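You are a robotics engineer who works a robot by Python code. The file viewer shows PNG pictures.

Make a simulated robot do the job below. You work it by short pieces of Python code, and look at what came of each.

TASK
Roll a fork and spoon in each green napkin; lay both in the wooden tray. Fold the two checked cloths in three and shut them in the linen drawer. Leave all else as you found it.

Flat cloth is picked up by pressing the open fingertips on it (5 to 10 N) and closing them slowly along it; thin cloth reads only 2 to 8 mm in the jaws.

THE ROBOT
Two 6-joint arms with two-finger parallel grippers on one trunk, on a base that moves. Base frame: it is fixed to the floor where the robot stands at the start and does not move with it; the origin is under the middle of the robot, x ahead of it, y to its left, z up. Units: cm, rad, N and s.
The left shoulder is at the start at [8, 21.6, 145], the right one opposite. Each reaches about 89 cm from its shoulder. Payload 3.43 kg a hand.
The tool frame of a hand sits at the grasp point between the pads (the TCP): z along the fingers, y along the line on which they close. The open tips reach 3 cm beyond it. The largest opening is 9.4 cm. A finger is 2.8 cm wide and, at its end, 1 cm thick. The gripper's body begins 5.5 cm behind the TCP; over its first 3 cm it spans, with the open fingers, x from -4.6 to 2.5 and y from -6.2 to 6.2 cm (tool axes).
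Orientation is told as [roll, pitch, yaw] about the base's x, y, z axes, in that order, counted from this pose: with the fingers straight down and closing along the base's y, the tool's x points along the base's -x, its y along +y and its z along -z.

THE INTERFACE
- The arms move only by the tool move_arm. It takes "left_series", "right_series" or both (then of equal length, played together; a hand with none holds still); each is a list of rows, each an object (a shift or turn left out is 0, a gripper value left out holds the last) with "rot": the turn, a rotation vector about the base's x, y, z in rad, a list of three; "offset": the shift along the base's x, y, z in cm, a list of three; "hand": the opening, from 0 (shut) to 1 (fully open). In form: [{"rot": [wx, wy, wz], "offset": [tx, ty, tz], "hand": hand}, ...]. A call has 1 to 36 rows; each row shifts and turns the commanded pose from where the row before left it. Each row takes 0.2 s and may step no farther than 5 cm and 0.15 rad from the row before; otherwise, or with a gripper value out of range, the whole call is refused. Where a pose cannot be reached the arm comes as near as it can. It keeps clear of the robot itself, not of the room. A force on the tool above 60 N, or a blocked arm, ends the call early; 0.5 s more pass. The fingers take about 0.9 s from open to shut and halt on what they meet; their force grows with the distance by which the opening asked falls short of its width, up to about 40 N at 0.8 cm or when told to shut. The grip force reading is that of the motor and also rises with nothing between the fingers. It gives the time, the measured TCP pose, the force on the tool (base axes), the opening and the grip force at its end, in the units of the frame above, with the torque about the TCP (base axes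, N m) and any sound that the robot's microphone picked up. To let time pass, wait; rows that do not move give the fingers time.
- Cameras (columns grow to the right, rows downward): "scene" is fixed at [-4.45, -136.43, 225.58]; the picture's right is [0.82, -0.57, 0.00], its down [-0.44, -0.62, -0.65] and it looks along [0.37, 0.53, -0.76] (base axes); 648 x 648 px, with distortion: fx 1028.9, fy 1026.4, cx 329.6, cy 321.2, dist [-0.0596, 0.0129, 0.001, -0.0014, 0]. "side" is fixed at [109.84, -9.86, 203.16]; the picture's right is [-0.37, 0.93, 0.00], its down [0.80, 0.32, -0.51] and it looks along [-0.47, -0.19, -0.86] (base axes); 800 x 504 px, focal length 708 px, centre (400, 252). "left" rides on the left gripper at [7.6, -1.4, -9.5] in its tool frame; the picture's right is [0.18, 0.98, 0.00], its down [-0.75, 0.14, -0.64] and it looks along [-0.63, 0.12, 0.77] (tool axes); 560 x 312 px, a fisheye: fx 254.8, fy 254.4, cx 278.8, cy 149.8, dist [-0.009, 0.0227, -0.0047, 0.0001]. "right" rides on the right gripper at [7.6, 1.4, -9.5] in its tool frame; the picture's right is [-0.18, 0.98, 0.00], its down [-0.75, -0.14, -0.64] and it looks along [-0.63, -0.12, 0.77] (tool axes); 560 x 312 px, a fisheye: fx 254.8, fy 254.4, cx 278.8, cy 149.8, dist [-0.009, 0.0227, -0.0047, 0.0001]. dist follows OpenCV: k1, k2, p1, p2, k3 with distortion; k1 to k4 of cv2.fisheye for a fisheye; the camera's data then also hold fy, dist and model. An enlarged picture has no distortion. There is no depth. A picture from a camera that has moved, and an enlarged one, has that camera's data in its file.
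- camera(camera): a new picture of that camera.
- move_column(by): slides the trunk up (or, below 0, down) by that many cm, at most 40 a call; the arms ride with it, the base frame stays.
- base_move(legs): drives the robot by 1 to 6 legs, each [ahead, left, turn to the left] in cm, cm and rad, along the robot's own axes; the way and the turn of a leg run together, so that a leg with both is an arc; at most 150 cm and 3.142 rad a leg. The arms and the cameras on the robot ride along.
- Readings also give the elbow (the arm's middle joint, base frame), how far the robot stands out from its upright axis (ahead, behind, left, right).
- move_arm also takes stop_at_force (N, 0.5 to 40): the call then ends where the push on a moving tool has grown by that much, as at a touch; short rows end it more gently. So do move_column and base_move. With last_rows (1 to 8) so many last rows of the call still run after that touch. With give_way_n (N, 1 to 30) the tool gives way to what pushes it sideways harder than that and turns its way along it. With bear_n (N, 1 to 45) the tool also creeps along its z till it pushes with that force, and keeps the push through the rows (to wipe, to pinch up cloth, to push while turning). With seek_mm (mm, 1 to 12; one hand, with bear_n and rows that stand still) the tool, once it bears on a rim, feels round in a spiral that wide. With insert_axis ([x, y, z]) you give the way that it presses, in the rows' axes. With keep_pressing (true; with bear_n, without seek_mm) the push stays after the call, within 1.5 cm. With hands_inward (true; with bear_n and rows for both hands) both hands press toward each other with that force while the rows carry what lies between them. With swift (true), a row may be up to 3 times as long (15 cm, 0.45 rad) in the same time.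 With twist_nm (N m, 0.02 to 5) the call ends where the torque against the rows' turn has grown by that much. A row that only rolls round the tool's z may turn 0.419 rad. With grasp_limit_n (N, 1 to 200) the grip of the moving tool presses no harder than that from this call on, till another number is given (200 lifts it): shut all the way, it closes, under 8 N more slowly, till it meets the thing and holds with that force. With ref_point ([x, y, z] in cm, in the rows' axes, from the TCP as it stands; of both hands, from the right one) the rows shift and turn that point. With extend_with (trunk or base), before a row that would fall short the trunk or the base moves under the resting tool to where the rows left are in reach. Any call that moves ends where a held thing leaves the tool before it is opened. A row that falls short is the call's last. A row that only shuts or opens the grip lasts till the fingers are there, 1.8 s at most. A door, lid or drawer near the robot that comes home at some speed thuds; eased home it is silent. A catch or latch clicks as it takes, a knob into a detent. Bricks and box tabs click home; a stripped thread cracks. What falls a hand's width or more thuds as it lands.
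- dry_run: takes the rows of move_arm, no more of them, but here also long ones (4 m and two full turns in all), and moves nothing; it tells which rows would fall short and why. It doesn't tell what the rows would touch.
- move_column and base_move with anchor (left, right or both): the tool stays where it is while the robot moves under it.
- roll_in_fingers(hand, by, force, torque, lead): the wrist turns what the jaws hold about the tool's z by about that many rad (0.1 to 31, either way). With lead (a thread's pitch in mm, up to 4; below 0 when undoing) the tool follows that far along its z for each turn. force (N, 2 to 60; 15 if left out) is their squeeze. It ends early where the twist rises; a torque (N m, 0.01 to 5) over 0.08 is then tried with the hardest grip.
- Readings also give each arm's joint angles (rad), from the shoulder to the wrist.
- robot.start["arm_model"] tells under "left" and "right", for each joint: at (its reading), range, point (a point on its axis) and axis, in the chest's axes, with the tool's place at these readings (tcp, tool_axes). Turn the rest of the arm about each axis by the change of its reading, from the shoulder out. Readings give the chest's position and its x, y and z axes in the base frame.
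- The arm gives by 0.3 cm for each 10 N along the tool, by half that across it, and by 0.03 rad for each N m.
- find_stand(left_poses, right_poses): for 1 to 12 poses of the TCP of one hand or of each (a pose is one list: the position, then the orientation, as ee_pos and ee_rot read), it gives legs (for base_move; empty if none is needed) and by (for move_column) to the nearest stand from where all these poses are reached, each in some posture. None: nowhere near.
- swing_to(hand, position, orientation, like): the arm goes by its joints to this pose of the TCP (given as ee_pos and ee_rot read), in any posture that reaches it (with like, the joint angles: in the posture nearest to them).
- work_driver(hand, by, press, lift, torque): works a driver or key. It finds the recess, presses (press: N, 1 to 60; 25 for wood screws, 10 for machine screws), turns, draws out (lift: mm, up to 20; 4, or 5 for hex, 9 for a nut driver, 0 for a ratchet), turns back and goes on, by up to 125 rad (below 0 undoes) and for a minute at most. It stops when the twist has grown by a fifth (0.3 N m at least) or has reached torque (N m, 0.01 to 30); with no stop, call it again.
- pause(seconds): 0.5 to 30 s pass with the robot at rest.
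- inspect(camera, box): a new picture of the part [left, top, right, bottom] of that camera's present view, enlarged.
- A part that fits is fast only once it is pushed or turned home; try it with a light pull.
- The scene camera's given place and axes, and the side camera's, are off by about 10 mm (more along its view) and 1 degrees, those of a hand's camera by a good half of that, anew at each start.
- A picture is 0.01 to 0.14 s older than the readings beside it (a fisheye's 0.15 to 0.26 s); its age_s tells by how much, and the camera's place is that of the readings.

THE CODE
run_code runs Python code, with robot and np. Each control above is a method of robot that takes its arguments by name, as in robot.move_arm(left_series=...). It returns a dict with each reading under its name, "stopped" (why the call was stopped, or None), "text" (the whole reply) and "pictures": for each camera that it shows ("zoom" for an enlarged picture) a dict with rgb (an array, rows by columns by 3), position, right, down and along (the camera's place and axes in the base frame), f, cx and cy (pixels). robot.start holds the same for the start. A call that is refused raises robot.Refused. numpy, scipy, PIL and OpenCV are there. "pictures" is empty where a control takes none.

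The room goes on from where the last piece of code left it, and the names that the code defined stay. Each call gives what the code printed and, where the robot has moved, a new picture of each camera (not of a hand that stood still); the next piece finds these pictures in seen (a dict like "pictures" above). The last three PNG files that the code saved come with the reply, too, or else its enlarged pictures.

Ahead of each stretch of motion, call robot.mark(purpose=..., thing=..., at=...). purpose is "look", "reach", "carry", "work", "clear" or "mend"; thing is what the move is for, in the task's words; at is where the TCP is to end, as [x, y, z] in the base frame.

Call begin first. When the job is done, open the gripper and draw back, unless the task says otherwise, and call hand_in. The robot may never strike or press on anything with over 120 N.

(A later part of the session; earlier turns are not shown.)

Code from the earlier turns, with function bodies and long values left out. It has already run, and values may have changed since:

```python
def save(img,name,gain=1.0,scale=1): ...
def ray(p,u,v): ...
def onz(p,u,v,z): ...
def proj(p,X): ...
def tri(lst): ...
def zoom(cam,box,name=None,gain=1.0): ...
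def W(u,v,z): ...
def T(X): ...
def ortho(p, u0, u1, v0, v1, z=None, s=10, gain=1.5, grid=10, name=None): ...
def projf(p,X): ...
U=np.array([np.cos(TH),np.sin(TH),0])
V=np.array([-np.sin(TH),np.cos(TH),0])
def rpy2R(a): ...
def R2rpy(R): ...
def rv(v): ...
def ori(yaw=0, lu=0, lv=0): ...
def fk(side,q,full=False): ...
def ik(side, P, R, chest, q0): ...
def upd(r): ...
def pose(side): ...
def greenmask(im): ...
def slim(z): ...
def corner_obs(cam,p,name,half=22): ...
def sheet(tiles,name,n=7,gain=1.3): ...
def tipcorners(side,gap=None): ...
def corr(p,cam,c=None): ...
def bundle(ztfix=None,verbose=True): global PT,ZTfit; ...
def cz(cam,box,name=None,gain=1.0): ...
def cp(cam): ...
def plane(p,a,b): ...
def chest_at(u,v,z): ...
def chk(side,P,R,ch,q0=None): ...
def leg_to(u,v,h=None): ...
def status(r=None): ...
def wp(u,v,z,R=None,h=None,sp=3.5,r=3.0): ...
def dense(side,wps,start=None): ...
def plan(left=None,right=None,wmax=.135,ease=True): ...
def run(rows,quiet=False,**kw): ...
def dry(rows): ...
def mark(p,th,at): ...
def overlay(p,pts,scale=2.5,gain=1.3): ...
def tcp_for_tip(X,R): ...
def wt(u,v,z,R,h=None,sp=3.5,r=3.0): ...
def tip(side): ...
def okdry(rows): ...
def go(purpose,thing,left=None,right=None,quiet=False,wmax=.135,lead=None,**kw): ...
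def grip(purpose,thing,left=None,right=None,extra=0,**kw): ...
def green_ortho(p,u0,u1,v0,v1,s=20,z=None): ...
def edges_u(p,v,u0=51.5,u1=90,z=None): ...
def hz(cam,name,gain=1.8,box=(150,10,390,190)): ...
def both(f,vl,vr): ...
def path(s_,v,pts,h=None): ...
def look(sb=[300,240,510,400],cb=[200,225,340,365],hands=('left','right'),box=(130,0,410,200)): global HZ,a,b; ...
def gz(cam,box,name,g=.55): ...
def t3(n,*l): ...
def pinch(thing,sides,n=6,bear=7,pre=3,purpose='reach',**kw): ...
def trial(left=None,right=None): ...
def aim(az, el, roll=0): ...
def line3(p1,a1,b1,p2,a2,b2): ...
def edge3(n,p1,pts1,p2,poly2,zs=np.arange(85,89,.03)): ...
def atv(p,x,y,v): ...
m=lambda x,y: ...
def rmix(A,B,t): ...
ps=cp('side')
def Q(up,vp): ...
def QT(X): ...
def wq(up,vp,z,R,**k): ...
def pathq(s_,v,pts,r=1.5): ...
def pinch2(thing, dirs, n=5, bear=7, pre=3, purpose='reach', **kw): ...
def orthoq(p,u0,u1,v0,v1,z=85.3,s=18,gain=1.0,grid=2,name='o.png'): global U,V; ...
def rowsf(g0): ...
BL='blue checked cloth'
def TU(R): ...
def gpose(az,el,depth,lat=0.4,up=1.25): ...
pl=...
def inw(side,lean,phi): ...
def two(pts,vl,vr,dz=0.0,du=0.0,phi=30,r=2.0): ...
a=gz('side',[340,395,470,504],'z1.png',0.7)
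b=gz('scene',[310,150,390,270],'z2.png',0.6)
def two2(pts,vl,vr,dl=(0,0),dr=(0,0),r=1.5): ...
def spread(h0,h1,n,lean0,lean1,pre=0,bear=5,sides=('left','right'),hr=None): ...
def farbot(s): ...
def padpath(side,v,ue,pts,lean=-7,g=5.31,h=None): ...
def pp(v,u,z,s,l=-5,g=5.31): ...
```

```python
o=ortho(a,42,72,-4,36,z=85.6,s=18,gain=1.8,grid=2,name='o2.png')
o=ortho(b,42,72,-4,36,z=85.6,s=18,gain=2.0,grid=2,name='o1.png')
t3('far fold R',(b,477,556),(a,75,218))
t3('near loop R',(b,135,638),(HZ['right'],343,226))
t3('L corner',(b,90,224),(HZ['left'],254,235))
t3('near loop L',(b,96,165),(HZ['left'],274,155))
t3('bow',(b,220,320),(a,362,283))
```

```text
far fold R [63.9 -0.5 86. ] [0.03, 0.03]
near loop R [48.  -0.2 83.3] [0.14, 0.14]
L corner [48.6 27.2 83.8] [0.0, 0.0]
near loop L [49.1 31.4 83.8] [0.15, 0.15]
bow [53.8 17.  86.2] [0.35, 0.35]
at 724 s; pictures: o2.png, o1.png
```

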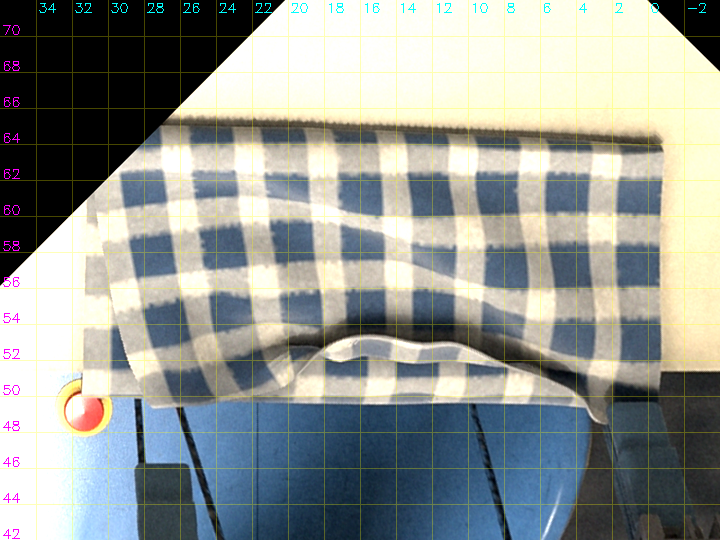

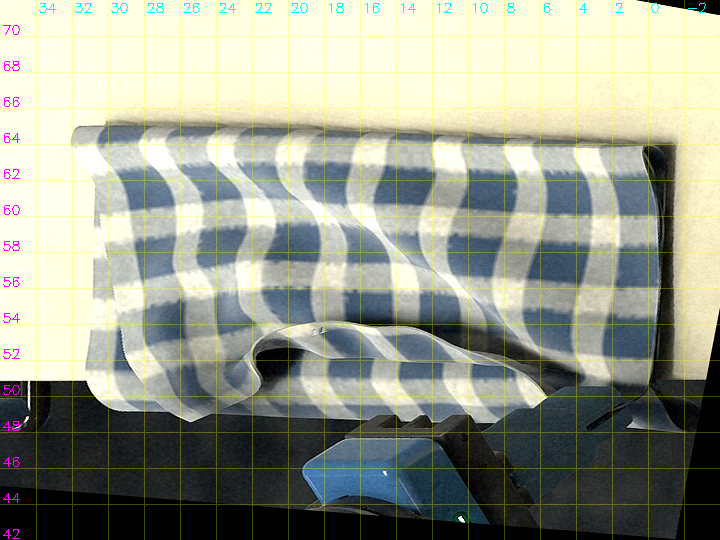

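```python
L=[wt(51.5,26.2,88.5,ori(-90,4),h=0.0,sp=1.5,r=1),wt(52.7,26.0,87.0,ori(-90,0),h=0.0,sp=0.8,r=0.4),wt(52.7,26.0,85.9,ori(-90,0),h=0.0,sp=0.5)]
Rr=[wt(51.3,1.3,87.6,ori(90,12),sp=1.0,r=1),wt(52.5,1.2,87.0,ori(90,0),sp=0.8,r=0.4),wt(52.6,1.2,85.9,ori(90,0),sp=0.5)]
r=go('mend',BL,left=L,right=Rr,quiet=True)
n=6
rl=[{'offset':[0,0,0]}]*5+[{'offset':(V*2.9/n).tolist(),'rot':[0,0,np.radians(-10)/n]} for _ in range(n)]
rr=[{'offset':[0,0,0]}]*5+[{'offset':(U*1.3/n+V*0.4/n).tolist()} for _ in range(n)]
r=upd(robot.move_arm(left_series=rl,right_series=rr,bear_n=4)); print(r['stopped']); status(); print(tip('left'),tip('right'))
look([440,240,660,440],[150,140,300,300],hands=('right','left'),box=(130,0,430,220))
save(np.hstack([HZ['left']['rgb'],HZ['right']['rgb']]),'z3.png',1.5)
```

```text
None
left uvz [52.7  28.74 88.35] dir [ 0.   -0.01 -1.  ] y [ 0.99 -0.17  0.  ] F [ 0.4 -1.   4.8] gap 0.09 gF 0.0 q [ -14.   -6.  109.    0. -103.  -86.]
right uvz [53.84  1.6  88.9 ] dir [ 0.01 -0.   -1.  ] y [-1.   -0.   -0.01] F [1.2 0.7 4.2] gap 0.21 gF 16.9 q [ -14.   -4.  108.   -0. -104.  -76.]
t 728.6 chest [ 13.6  15.1 141.4] hd -0.417
[52.71500554 28.71460476 85.350111  ] [53.86650671  1.58925095 85.9001275 ]
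at 729 s; pictures: scene, right, left, side, z1.png, z2.png, z3.png
```

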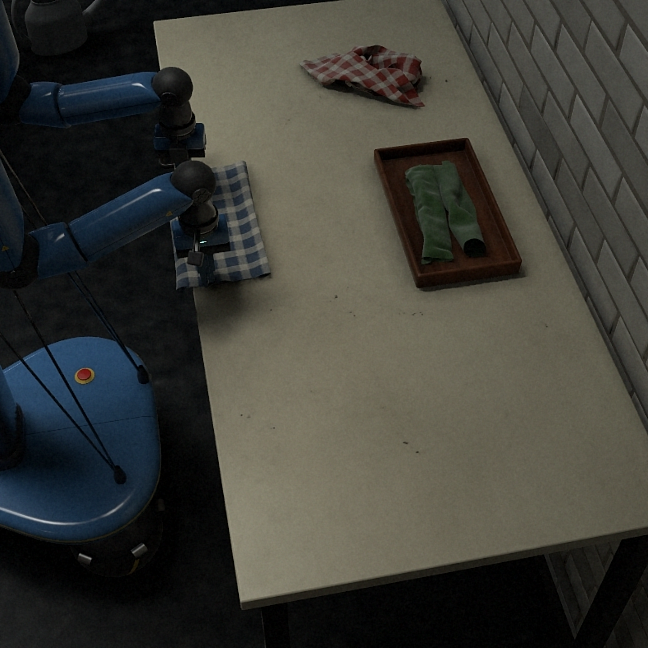

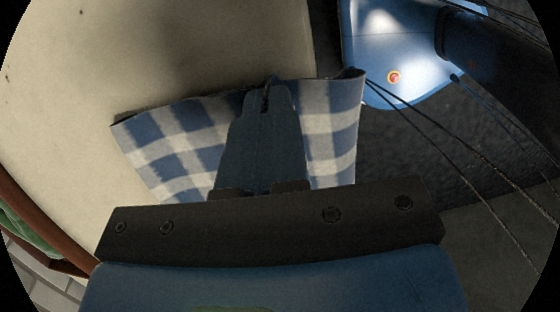

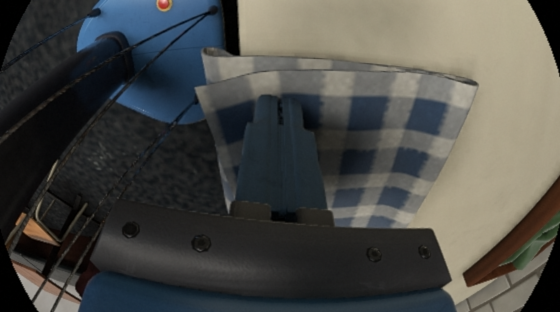

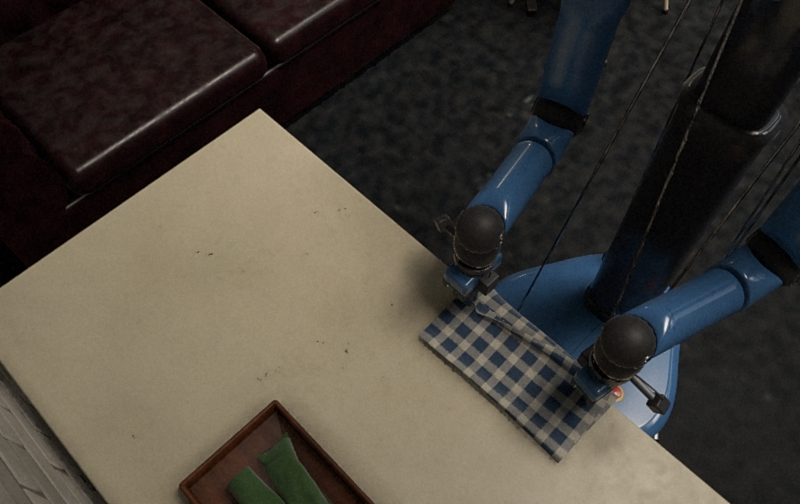

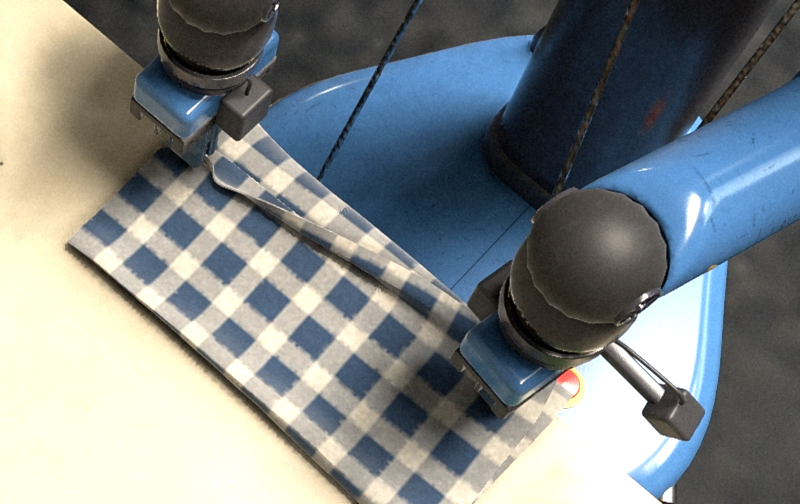

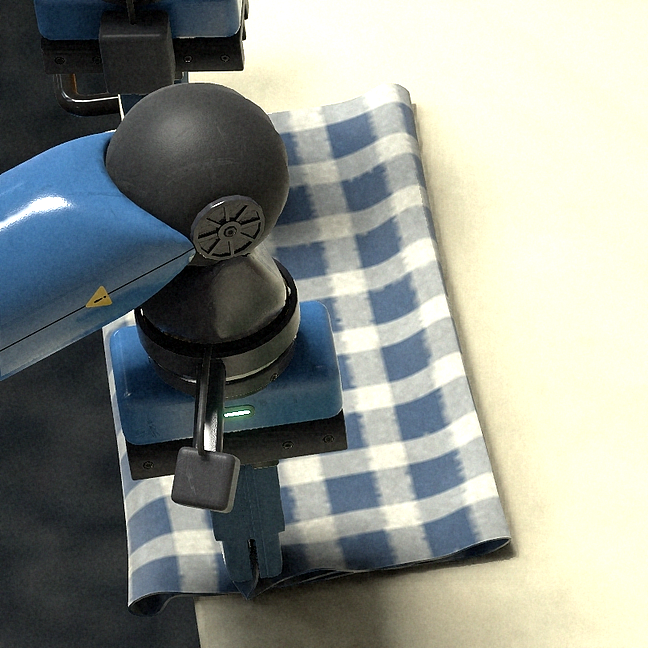

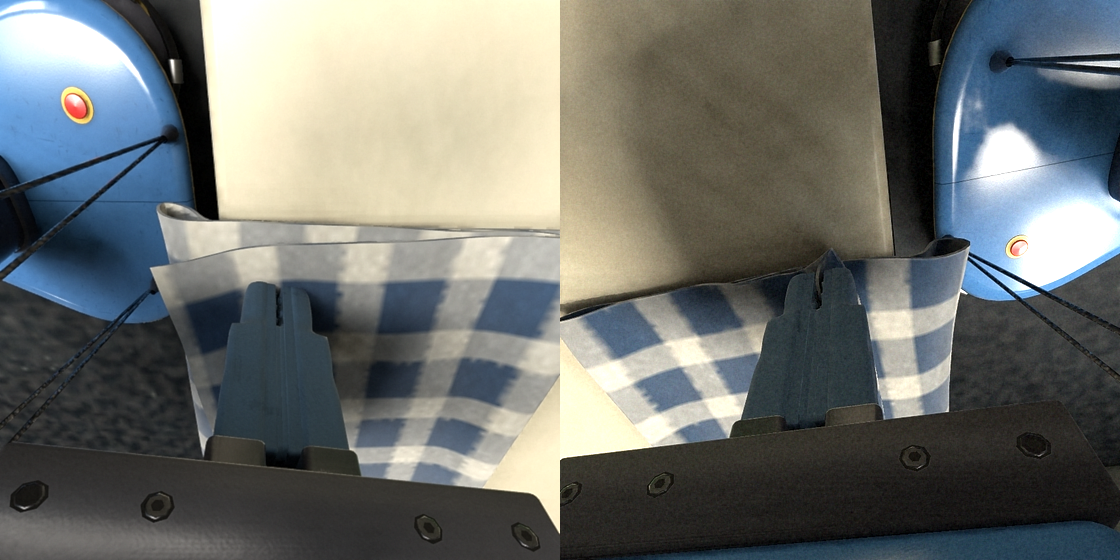

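```python
Rr=[wt(53.2,1.4,87.3,ori(90,10),h=0,sp=0.6,r=0.5),wt(51.0,1.2,86.9,ori(90,28),h=0,sp=0.6,r=0.2),wt(50.7,1.2,86.8,ori(90,28),h=0.2,sp=0.1,r=0.1),wt(46.8,1.2,86.2,ori(90,22),h=0.2,sp=0.7,r=0.8),wt(45.5,1.5,90,ori(90,16),h=0.3,sp=1.3)]
r=go('mend',BL,right=Rr,grasp_limit_n=200)
look([440,240,660,440],[150,140,300,300],hands=('right','left'),box=(130,0,430,220))
save(np.hstack([HZ['left']['rgb'],HZ['right']['rgb']]),'z3.png',1.5)
```

```text
left uvz [52.75 28.79 88.34] dir [ 0. -0. -1.] y [ 0.99 -0.17  0.  ] F [0.4 0.7 5.2] gap 0.09 gF 0.1 q [ -14.   -6.  109.    0. -103.  -86.]
right uvz [44.66  1.45 92.77] dir [ 0.27 -0.   -0.96] y [-0.96 -0.   -0.27] F [ 1.3 -0.5 -0.1] gap 2.69 gF 0.1 q [-25. -25. 132.  -6. -92. -67.]
t 733.9 chest [ 13.7  15.1 141.4] hd -0.417
  | right joints allow a turn about the tool's z of: [4.014, -1.745]
at 734 s; pictures: scene, right, side, z1.png, z2.png, z3.png
```

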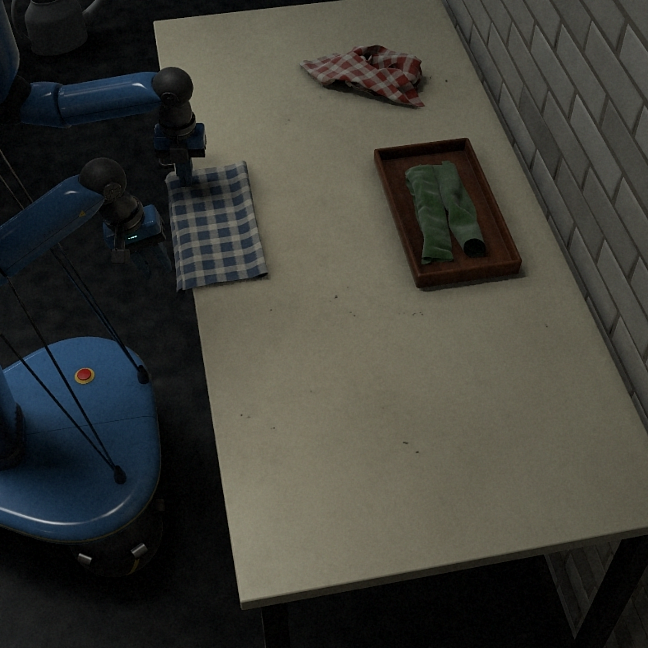

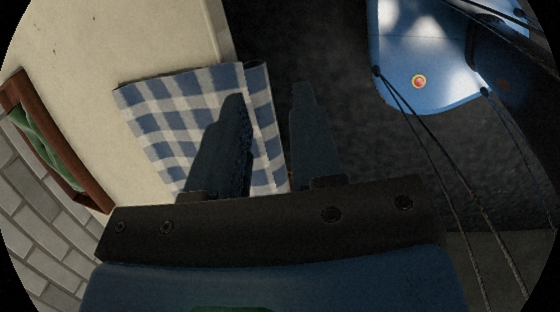

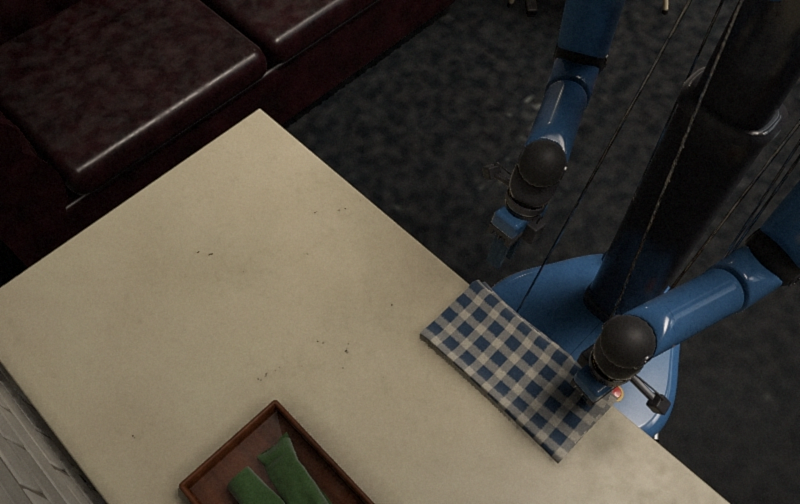

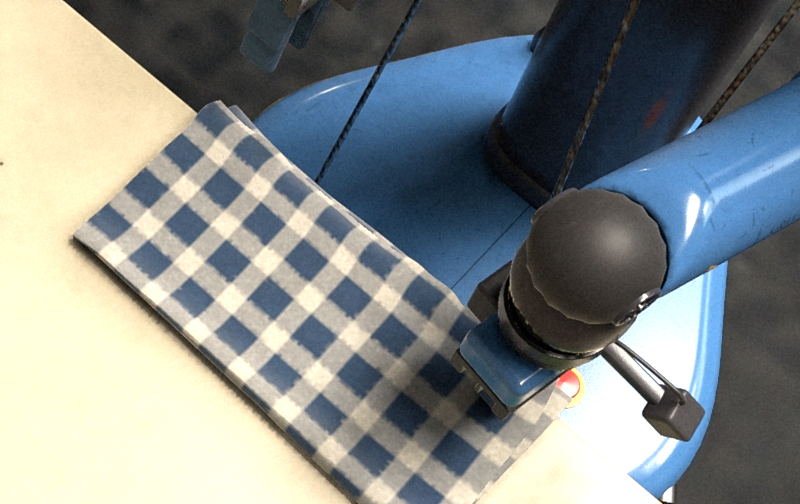

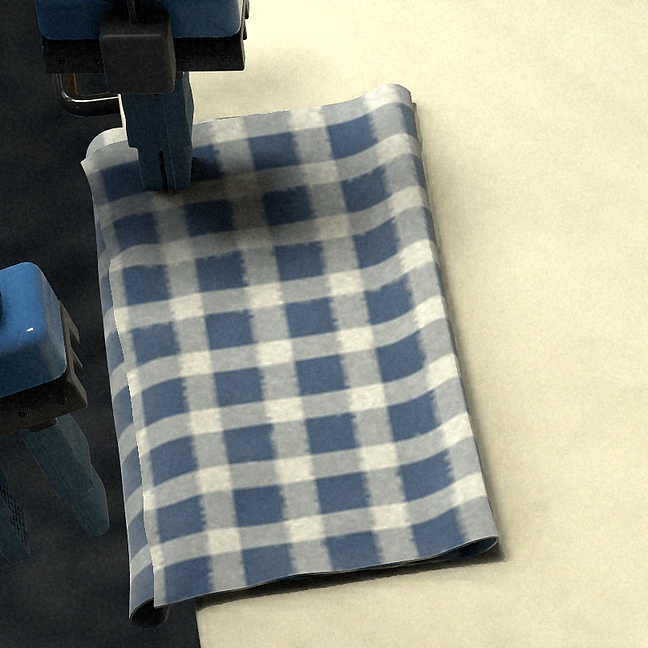

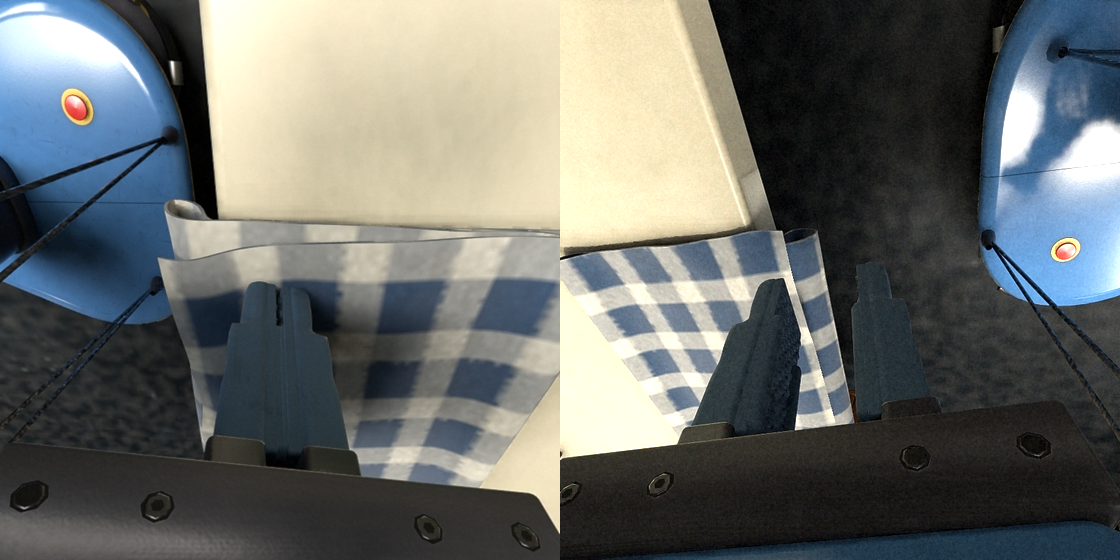

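```python
b=gz('scene',[295,10,435,150],'z2.png',0.6)
b2=gz('scene',[296,45,346,95],'z1.png',0.6)
o=ortho(b,76,114,36,76,z=85.3,s=18,gain=1.6,grid=2,name='o1.png')
```

```text
at 734 s; pictures: z2.png, z1.png, o1.png
```

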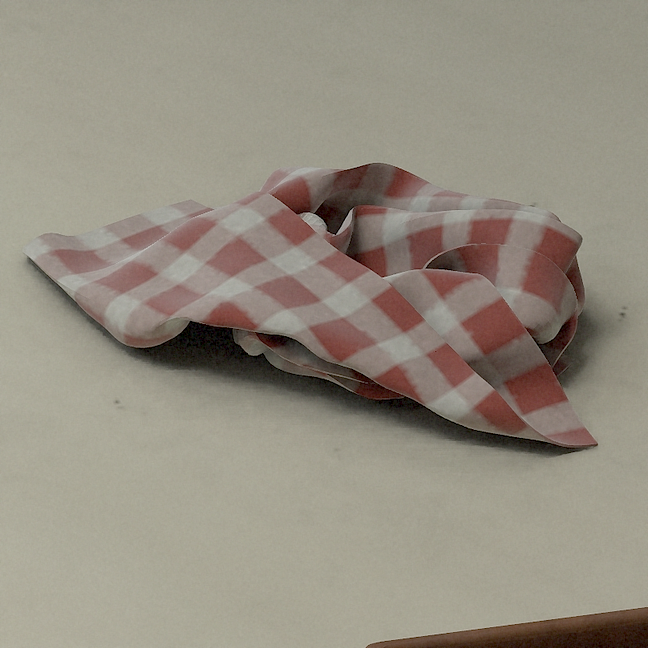

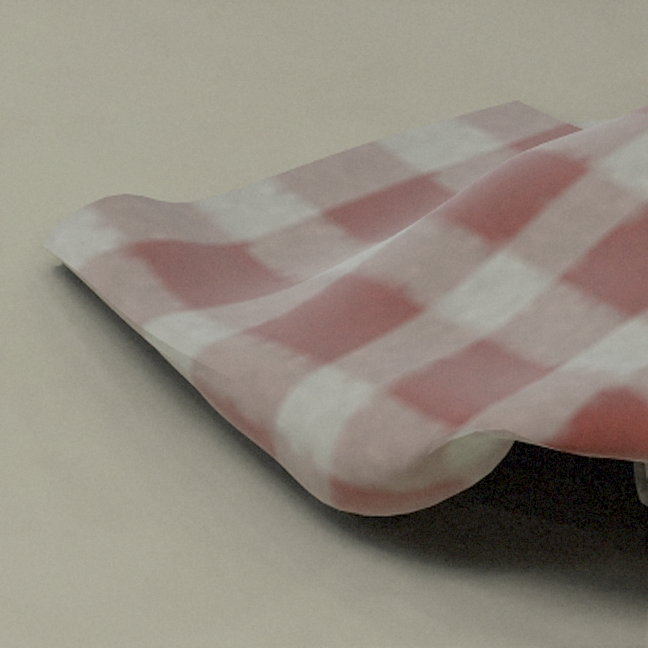

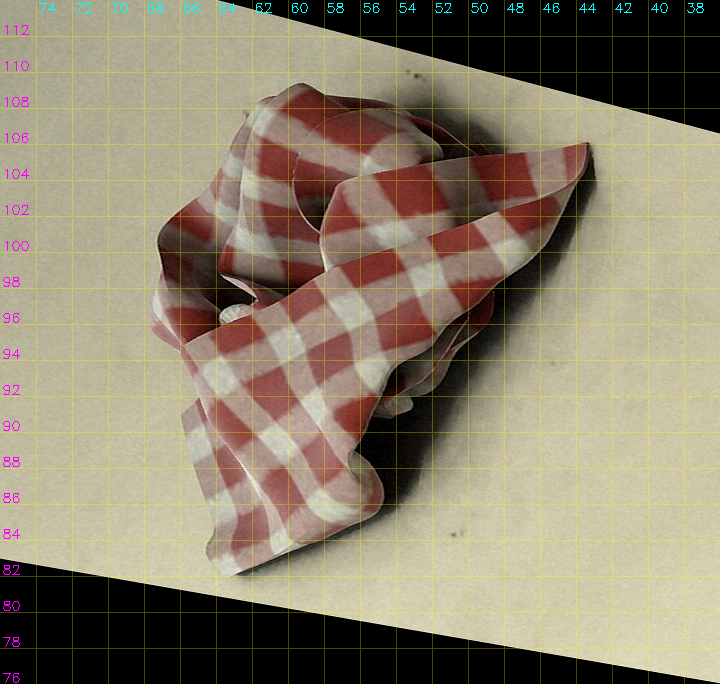

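```python
RD='red checked cloth'
r=go('clear',BL,left=[wt(52.7,28.8,88,ori(-98,0),sp=1.0,r=1),wt(55,29,96,ori(-90,25),h=0.3,sp=2.2)],quiet=True)
mark('reach',RD,W(100,41,95))
r=upd(robot.base_move(legs=[leg_to(29.5,52)])); print(r['stopped']); status()
for u,v,z,R in ((99,40,94,ori(30,35,15)),(104,44.5,86,ori(30,25,10)),(104,44.5,85.2,ori(27,0,0))):
    for zt in (141.4,130,120):
        print((u,v,z),zt,chk('right',W(u,v,z)-3*R[:,2],R,chest_at(29.5,52,zt))[:2])
```

```text
None
left uvz [68.96 66.24 98.52] dir [ 0.42  0.   -0.91] y [ 0.91 -0.    0.42] F [0.9 0.5 1.2] gap 2.78 gF 0.1 q [-18. -14. 132.  -7. -95. -75.]
right uvz [60.16 38.61 92.74] dir [ 0.27 -0.   -0.96] y [-0.96 -0.01 -0.27] F [1.8 1.6 1. ] gap 2.69 gF 0.1 q [-25. -25. 132.  -7. -92. -66.]
t 739.0 chest [ 29.1  52.  141.4] hd -0.409
(99, 40, 94) 141.4 (array([ -5.,  21.,  82.,  12., -67., -27.]), np.float64(0.0))
(99, 40, 94) 130 (array([ -5.,  26.,  95.,  11., -85., -23.]), np.float64(0.0))
(99, 40, 94) 120 (array([ -5.,  35., 101.,  12., -99., -20.]), np.float64(0.0))
(104, 44.5, 86) 141.4 (array([-10.,  43.,  35.,   7., -52., -23.]), np.float64(0.0))
(104, 44.5, 86) 130 (array([-10.,  39.,  63.,   5., -75., -20.]), np.float64(0.0))
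(104, 44.5, 86) 120 (array([-10.,  43.,  73.,   5., -90., -19.]), np.float64(0.0))
(104, 44.5, 85.2) 141.4 (array([-12.,  57.,  12.,   0., -60., -15.]), np.float64(5.31))
(104, 44.5, 85.2) 130 (array([-12.,  66.,  12.,   0., -75., -15.]), np.float64(2.05))
(104, 44.5, 85.2) 120 (array([-12.,  75.,  12.,   0., -86., -15.]), np.float64(0.37))
at 739 s; pictures: scene, right, left, side
```

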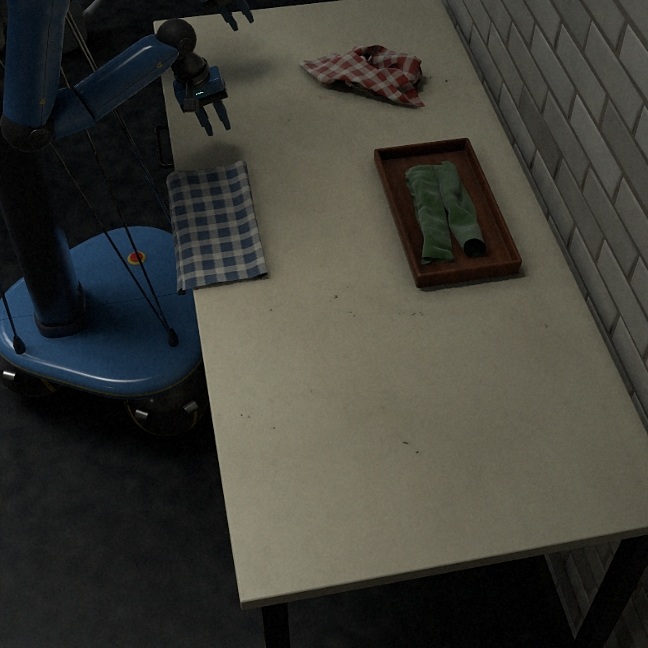

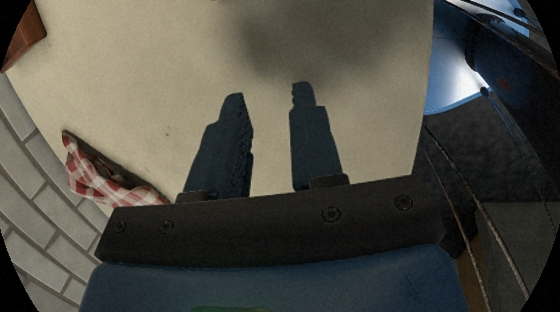

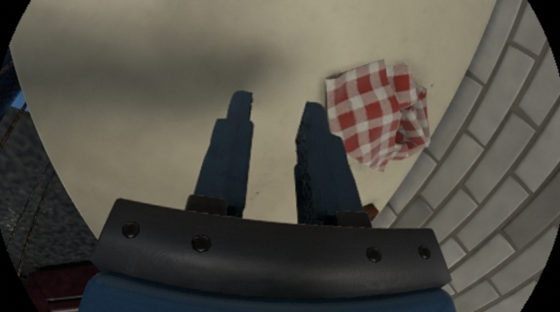

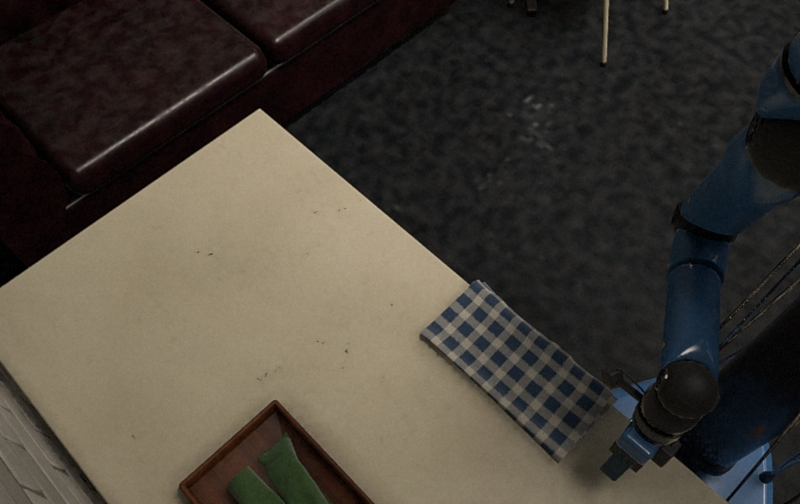

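```python
hl=gz('left',[315,50,440,175],'z3.png',0.7)
hr=gz('right',[55,115,175,215],'z4.png',0.6)
b=gz('scene',[295,10,435,150],'z2.png',0.6)
```

```text
at 739 s; pictures: z3.png, z4.png, z2.png
```

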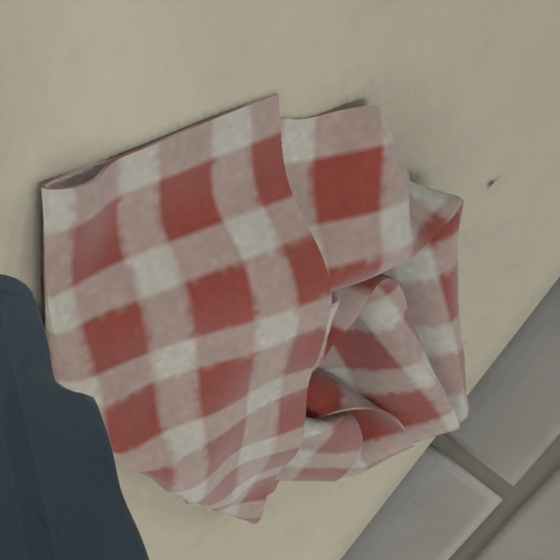

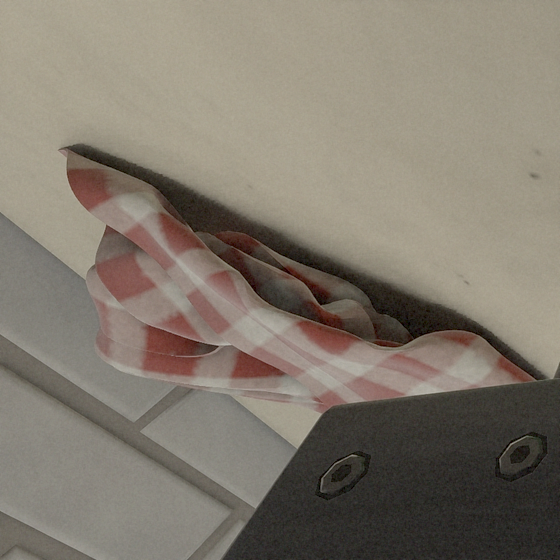

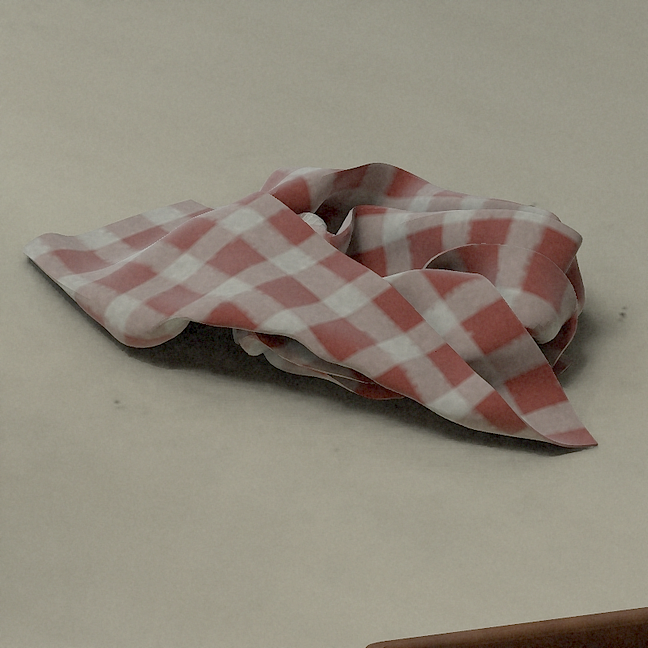

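```python
b2=gz('scene',[305,35,365,80],'z2.png',0.6)
hl2=gz('left',[345,55,405,125],'z3.png',0.7)
t3('corner',(hl,277,95),(b,190,200))
t3('fold end',(hl,42,182),(b,24,250))
t3('hem far 1',(hl,283,135),(b,213,209))
t3('hem far 3',(hl,333,300),(b,300,214))
t3('hem far 2',(hl,308,235),(b,268,194))
```

```text
corner [91.  66.3 85. ] [0.02, 0.02]
fold end [82.  63.4 85.3] [0.05, 0.05]
hem far 1 [91.9 65.  85.3] [0.01, 0.01]
hem far 3 [95.1 59.7 88.2] [0.02, 0.02]
hem far 2 [93.8 62.1 87.4] [0.5, 0.5]
at 739 s; pictures: z2.png, z3.png
```

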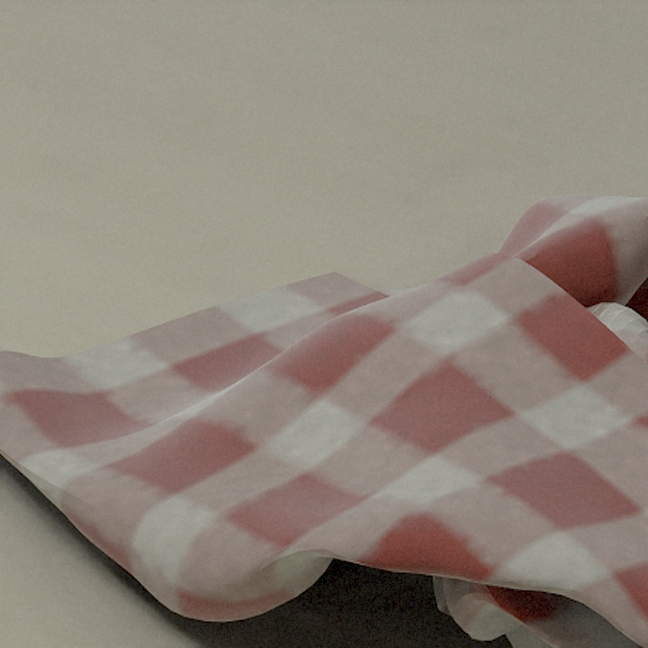

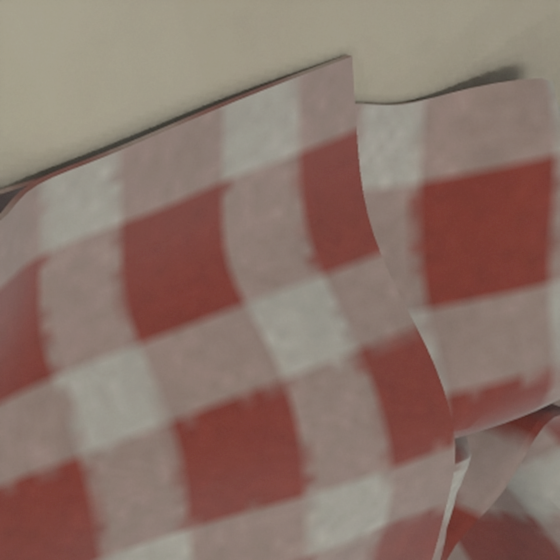

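```python
import inspect as _i
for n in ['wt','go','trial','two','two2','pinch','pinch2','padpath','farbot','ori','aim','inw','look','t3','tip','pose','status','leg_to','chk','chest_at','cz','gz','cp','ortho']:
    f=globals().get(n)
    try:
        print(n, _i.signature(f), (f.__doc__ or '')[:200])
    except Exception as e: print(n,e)
status()
```

```text
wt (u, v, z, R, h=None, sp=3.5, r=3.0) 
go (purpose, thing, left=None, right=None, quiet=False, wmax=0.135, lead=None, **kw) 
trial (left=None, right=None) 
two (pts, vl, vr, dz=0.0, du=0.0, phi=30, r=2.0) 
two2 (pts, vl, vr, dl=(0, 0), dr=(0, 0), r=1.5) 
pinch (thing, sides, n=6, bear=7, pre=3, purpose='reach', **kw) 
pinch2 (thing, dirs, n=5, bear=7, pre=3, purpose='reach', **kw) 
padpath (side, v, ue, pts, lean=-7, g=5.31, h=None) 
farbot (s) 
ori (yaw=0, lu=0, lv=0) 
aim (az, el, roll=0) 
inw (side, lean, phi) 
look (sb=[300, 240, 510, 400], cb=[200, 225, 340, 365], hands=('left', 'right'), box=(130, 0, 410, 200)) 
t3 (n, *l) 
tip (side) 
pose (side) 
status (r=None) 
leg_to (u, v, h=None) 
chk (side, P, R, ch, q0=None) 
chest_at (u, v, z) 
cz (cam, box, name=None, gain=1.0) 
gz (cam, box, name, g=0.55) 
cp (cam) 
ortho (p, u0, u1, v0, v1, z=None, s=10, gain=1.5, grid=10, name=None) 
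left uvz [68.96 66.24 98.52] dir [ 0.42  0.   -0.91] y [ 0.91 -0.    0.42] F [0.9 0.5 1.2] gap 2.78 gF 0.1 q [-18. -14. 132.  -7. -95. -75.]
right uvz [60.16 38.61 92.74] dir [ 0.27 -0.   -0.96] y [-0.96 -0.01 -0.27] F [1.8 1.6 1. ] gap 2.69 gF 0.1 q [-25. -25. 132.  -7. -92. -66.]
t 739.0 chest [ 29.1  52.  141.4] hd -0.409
at 739 s; pictures: none, as the robot has not moved
```

```python
a=cz('scene',[295,10,435,150],'r_scene',1.3)
pl=cp('left')
save(pl['rgb'],'r_left',1.3)
ps=cp('scene'); save(ps['rgb'],'r_all',1.2)
```

```text
Traceback (most recent call last):
  File "code272", line 1, in <module>
    a=cz('scene',[295,10,435,150],'r_scene',1.3)
  File "code9", line 5, in cz
    z=_zoom_raw(cam,box,name,gain); return corr(z,cam)
  File "code3", line 4, in zoom
    if name: save(z['rgb'],name,gain)
             ~~~~^^^^^^^^^^^^^^^^^^^^
  File "code2", line 8, in save
    Image.fromarray(a).save(name)
    ~~~~~~~~~~~~~~~~~~~~~~~^^^^^^
ValueError: unknown file extension:
at 739 s; pictures: 1318_zoom.png
```

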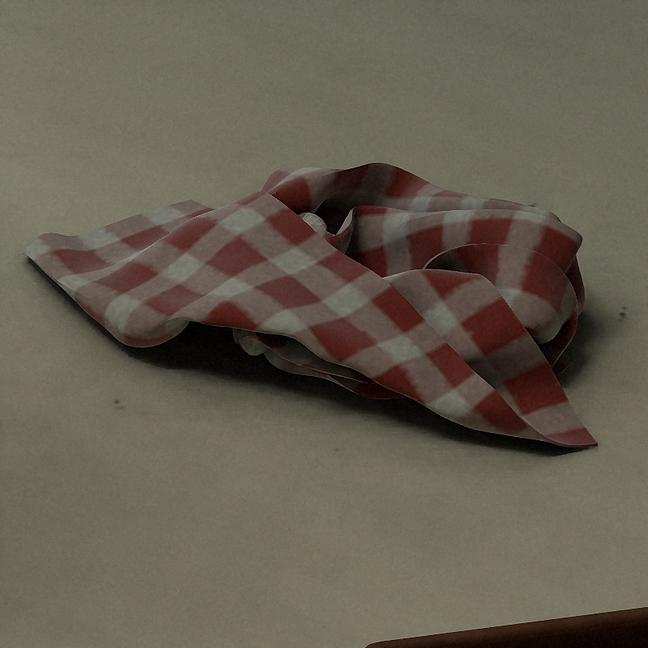

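```python
a=cz('scene',[295,10,435,150],'r_scene.png',1.6)
pl=cp('left')
save(pl['rgb'],'r_left.png',1.3)
ps=cp('scene'); save(ps['rgb'],'r_all.png',1.4)
```

```text
at 739 s; pictures: r_scene.png, r_left.png, r_all.png
```

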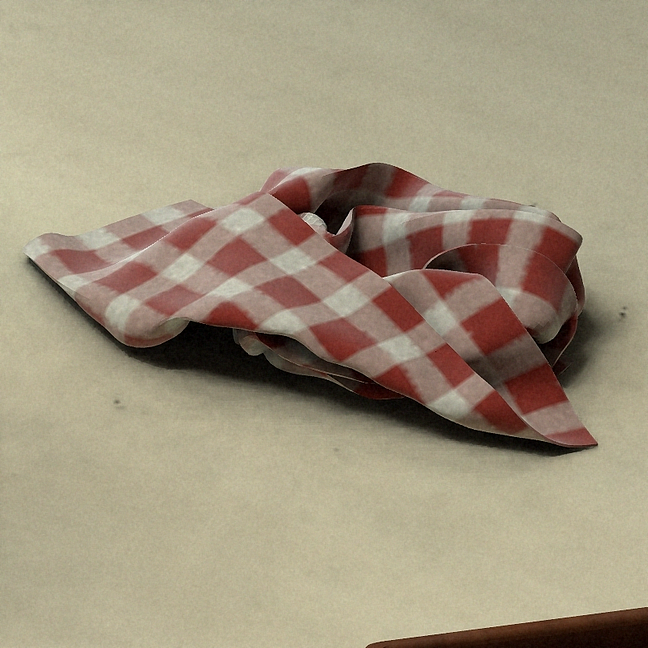

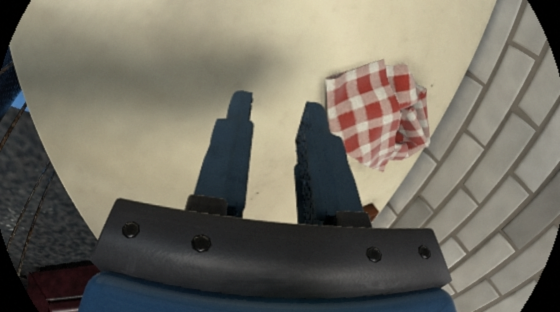

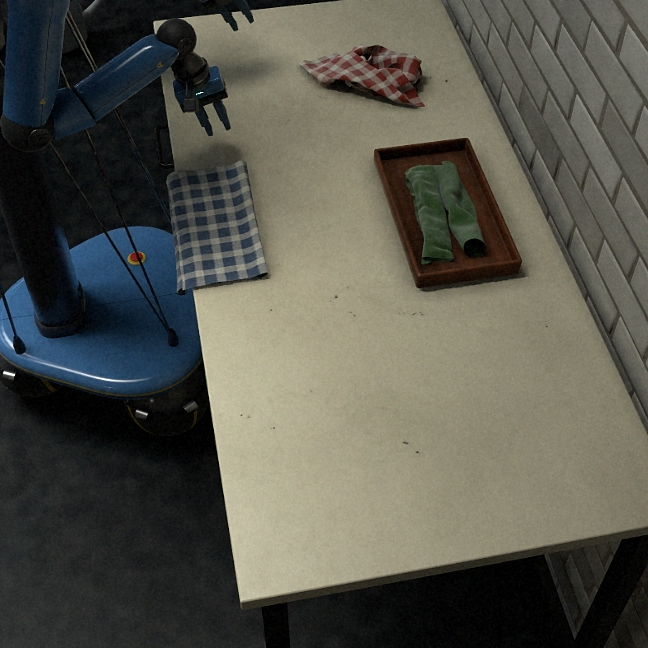

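```python
hl=cz('left',[315,45,445,175],'r_l.png',1.1)
a2=cz('scene',[297,30,367,100],'r_s2.png',1.7)
for nm,X in [('corner',(91,66.3,85.1)),('fold',(82,63.4,85.3)),('h1',(93.8,62.1,87.4)),('h2',(95.1,59.7,88.2))]:
    print(nm, projf(hl,W(*X)), projf(a2,W(*X)))
ortho(hl,76,112,40,74,z=85.3,s=20,gain=1.1,grid=5,name='r_or.png');
```

```text
corner [[264.64763428 119.20391573]] [[360.35335478 209.21113379]]
fold [[ 42.379541   201.70671788]] [[ 26.42037804 312.37629038]]
h1 [[305.35210835 251.70557009]] [[506.15774537 218.19564445]]
h2 [[311.59860392 312.80998163]] [[579.20458453 242.58276033]]
at 739 s; pictures: r_l.png, r_s2.png, r_or.png
```

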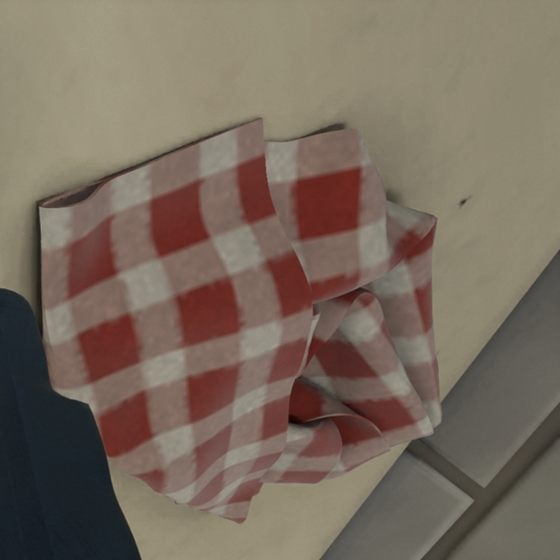

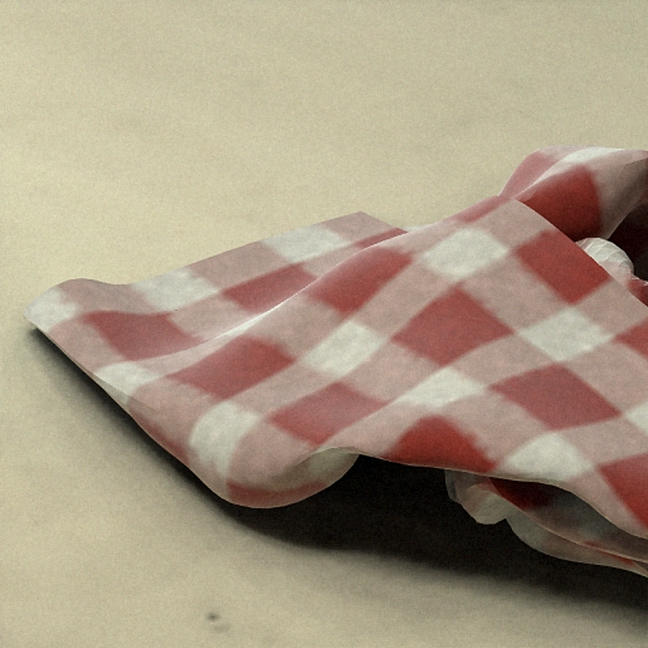

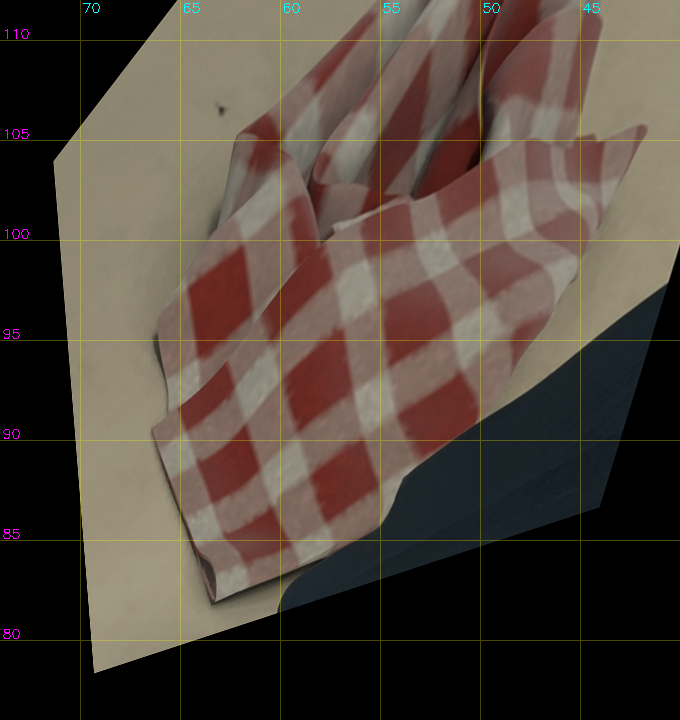

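```python
b1=cz('scene',[150,150,290,300],'b_s.png',1.7)
b2=cz('side',[440,240,660,440],'b_c.png',1.3)
h2=cz('left',[355,52,410,107],'r_l2.png',1.15)
```

```text
at 739 s; pictures: b_s.png, b_c.png, r_l2.png
```

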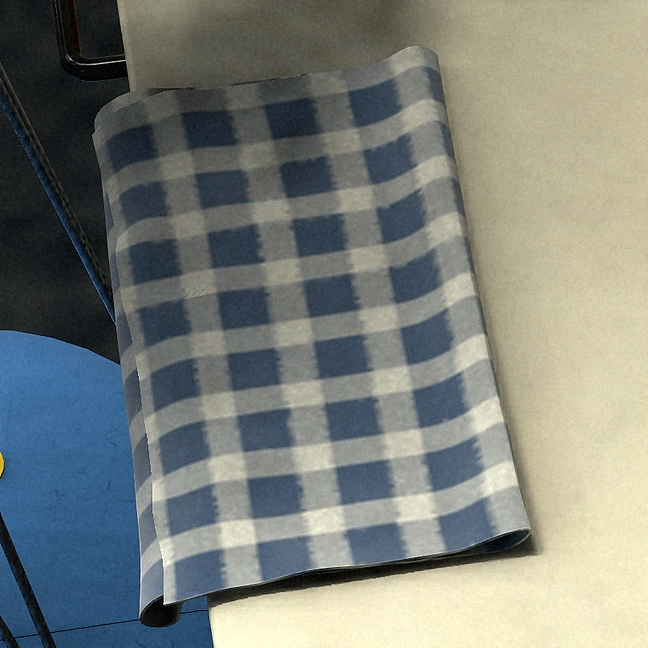

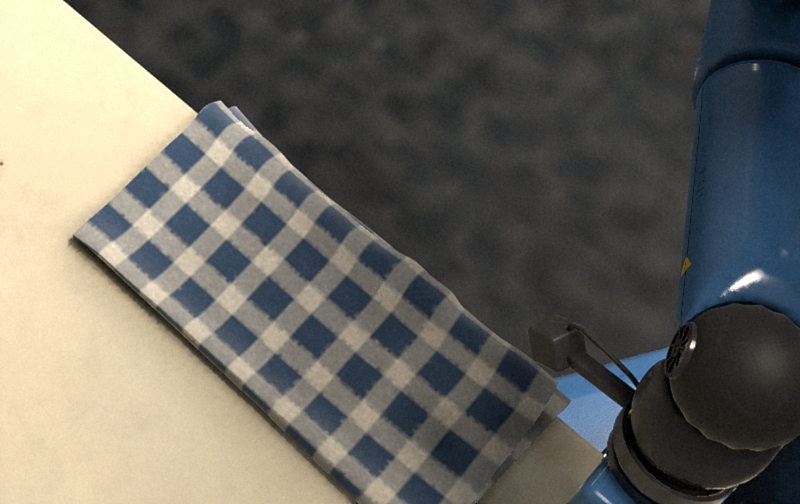

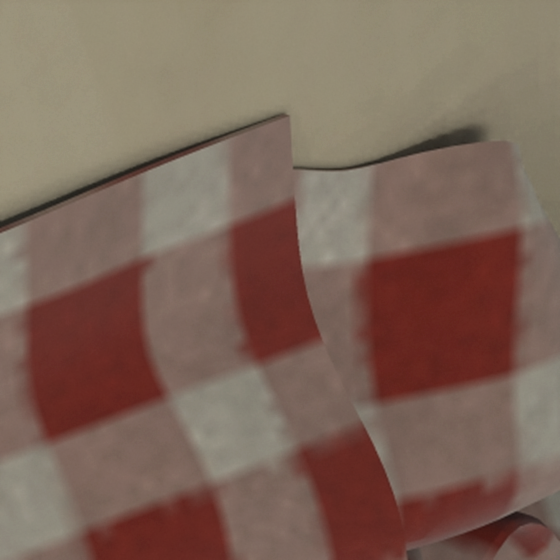

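```python
def lean_dir(yaw,lean):
    # closing axis (to the outer finger) at angle yaw+90 from +u; lean>0 toward the outer finger
    an=np.radians(yaw+90); return ori(yaw,lean*np.cos(an),lean*np.sin(an))
for bu in (29.1,31):
  for tz in (141.4,136,130):
    for ln in (5,0,-5,-10):
        R=lean_dir(-58,ln)
        P=W(92.3,62.3,85.6)-3*R[:,2]
        q,e,el=chk('left',P,R,chest_at(bu,52,tz))
        print(bu,tz,ln,np.round(np.degrees(q)),np.round(e,2))
print(TU(lean_dir(-58,-10)).round(2))
```

```text
29.1 141.4 5 [ -745.  1948.  3151.  -229. -4870. -2578.] 0.0
29.1 141.4 0 [ -688.  2120.  2807.    -0. -4927. -2636.] 0.0
29.1 141.4 -5 [ -573.  2406.  2349.   172. -4927. -2750.] 0.0
29.1 141.4 -10 [ -516.  2750.  1604.   401. -4813. -2865.] 0.0
29.1 136 5 [ -745.  1891.  3782.  -229. -5443. -2578.] 0.0
29.1 136 0 [ -688.  2063.  3495.    -0. -5558. -2636.] 0.0
29.1 136 -5 [ -573.  2292.  3151.   172. -5615. -2693.] 0.0
29.1 136 -10 [ -516.  2464.  2693.   401. -5615. -2807.] 0.0
29.1 130 5 [ -745.  2005.  4240.  -229. -6016. -2636.] 0.0
29.1 130 0 [ -688.  2120.  4011.    -0. -6131. -2636.] 0.0
29.1 130 -5 [ -573.  2292.  3667.   229. -6188. -2693.] 0.0
29.1 130 -10 [ -516.  2464.  3323.   401. -6245. -2693.] 0.0
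31 141.4 5 [ -745.  1719.  3552.  -229. -5042. -2578.] 0.0
31 141.4 0 [ -688.  1891.  3266.    -0. -5157. -2636.] 0.0
31 141.4 -5 [ -573.  2063.  2865.   172. -5214. -2750.] 0.0
31 141.4 -10 [ -516.  2349.  2406.   401. -5157. -2807.] 0.0
31 136 5 [ -745.  1719.  4125.  -229. -5615. -2578.] 0.0
31 136 0 [ -688.  1833.  3839.    -0. -5730. -2636.] 0.0
31 136 -5 [ -573.  2005.  3552.   172. -5787. -2693.] 0.0
31 136 -10 [ -516.  2235.  3209.   401. -5844. -2750.] 0.0
31 130 5 [ -745.  1776.  4584.  -229. -6188. -2636.] 0.0
31 130 0 [ -688.  1948.  4297.    -0. -6245. -2636.] 0.0
31 130 -5 [ -573.  2120.  4068.   229. -6360. -2636.] 0.0
31 130 -10 [ -516.  2235.  3724.   401. -6417. -2693.] 0.0
[[-0.53  0.85 -0.  ]
 [ 0.84  0.52 -0.17]
 [-0.15 -0.09 -0.98]]
at 739 s; pictures: none, as the robot has not moved
```

```python
Rh=lean_dir(-58,-8)
r=go('reach',RD,left=[wt(82,64,96.5,lean_dir(-72,8),h=0.38,sp=4),wt(93.0,62.7,91.5,Rh,h=0.42,sp=3)])
p1=cz('left',[150,0,410,200],'l1.png',1.15)
a1=cz('scene',[305,20,385,100],'s1.png',1.7)
print(tip('left'))
```

```text
left uvz [93.39 62.83 94.48] dir [-0.12 -0.07 -0.99] y [ 0.84  0.52 -0.14] F [ 2.1 -0.1 -0.2] gap 3.89 gF 0.2 q [ -9.  44.  47.   5. -97. -49.]
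right uvz [60.15 38.53 92.73] dir [ 0.27 -0.   -0.96] y [-0.96 -0.01 -0.27] F [ 1.1  0.  -0.5] gap 2.69 gF 0.1 q [-25. -25. 132.  -7. -92. -66.]
t 741.1 chest [ 29.1  51.9 141.4] hd -0.409
  | left joints allow a turn about the tool's z of: [2.094, -3.84]
[93.02212655 62.61464572 91.51065838]
at 741 s; pictures: scene, left, side, l1.png, s1.png
```

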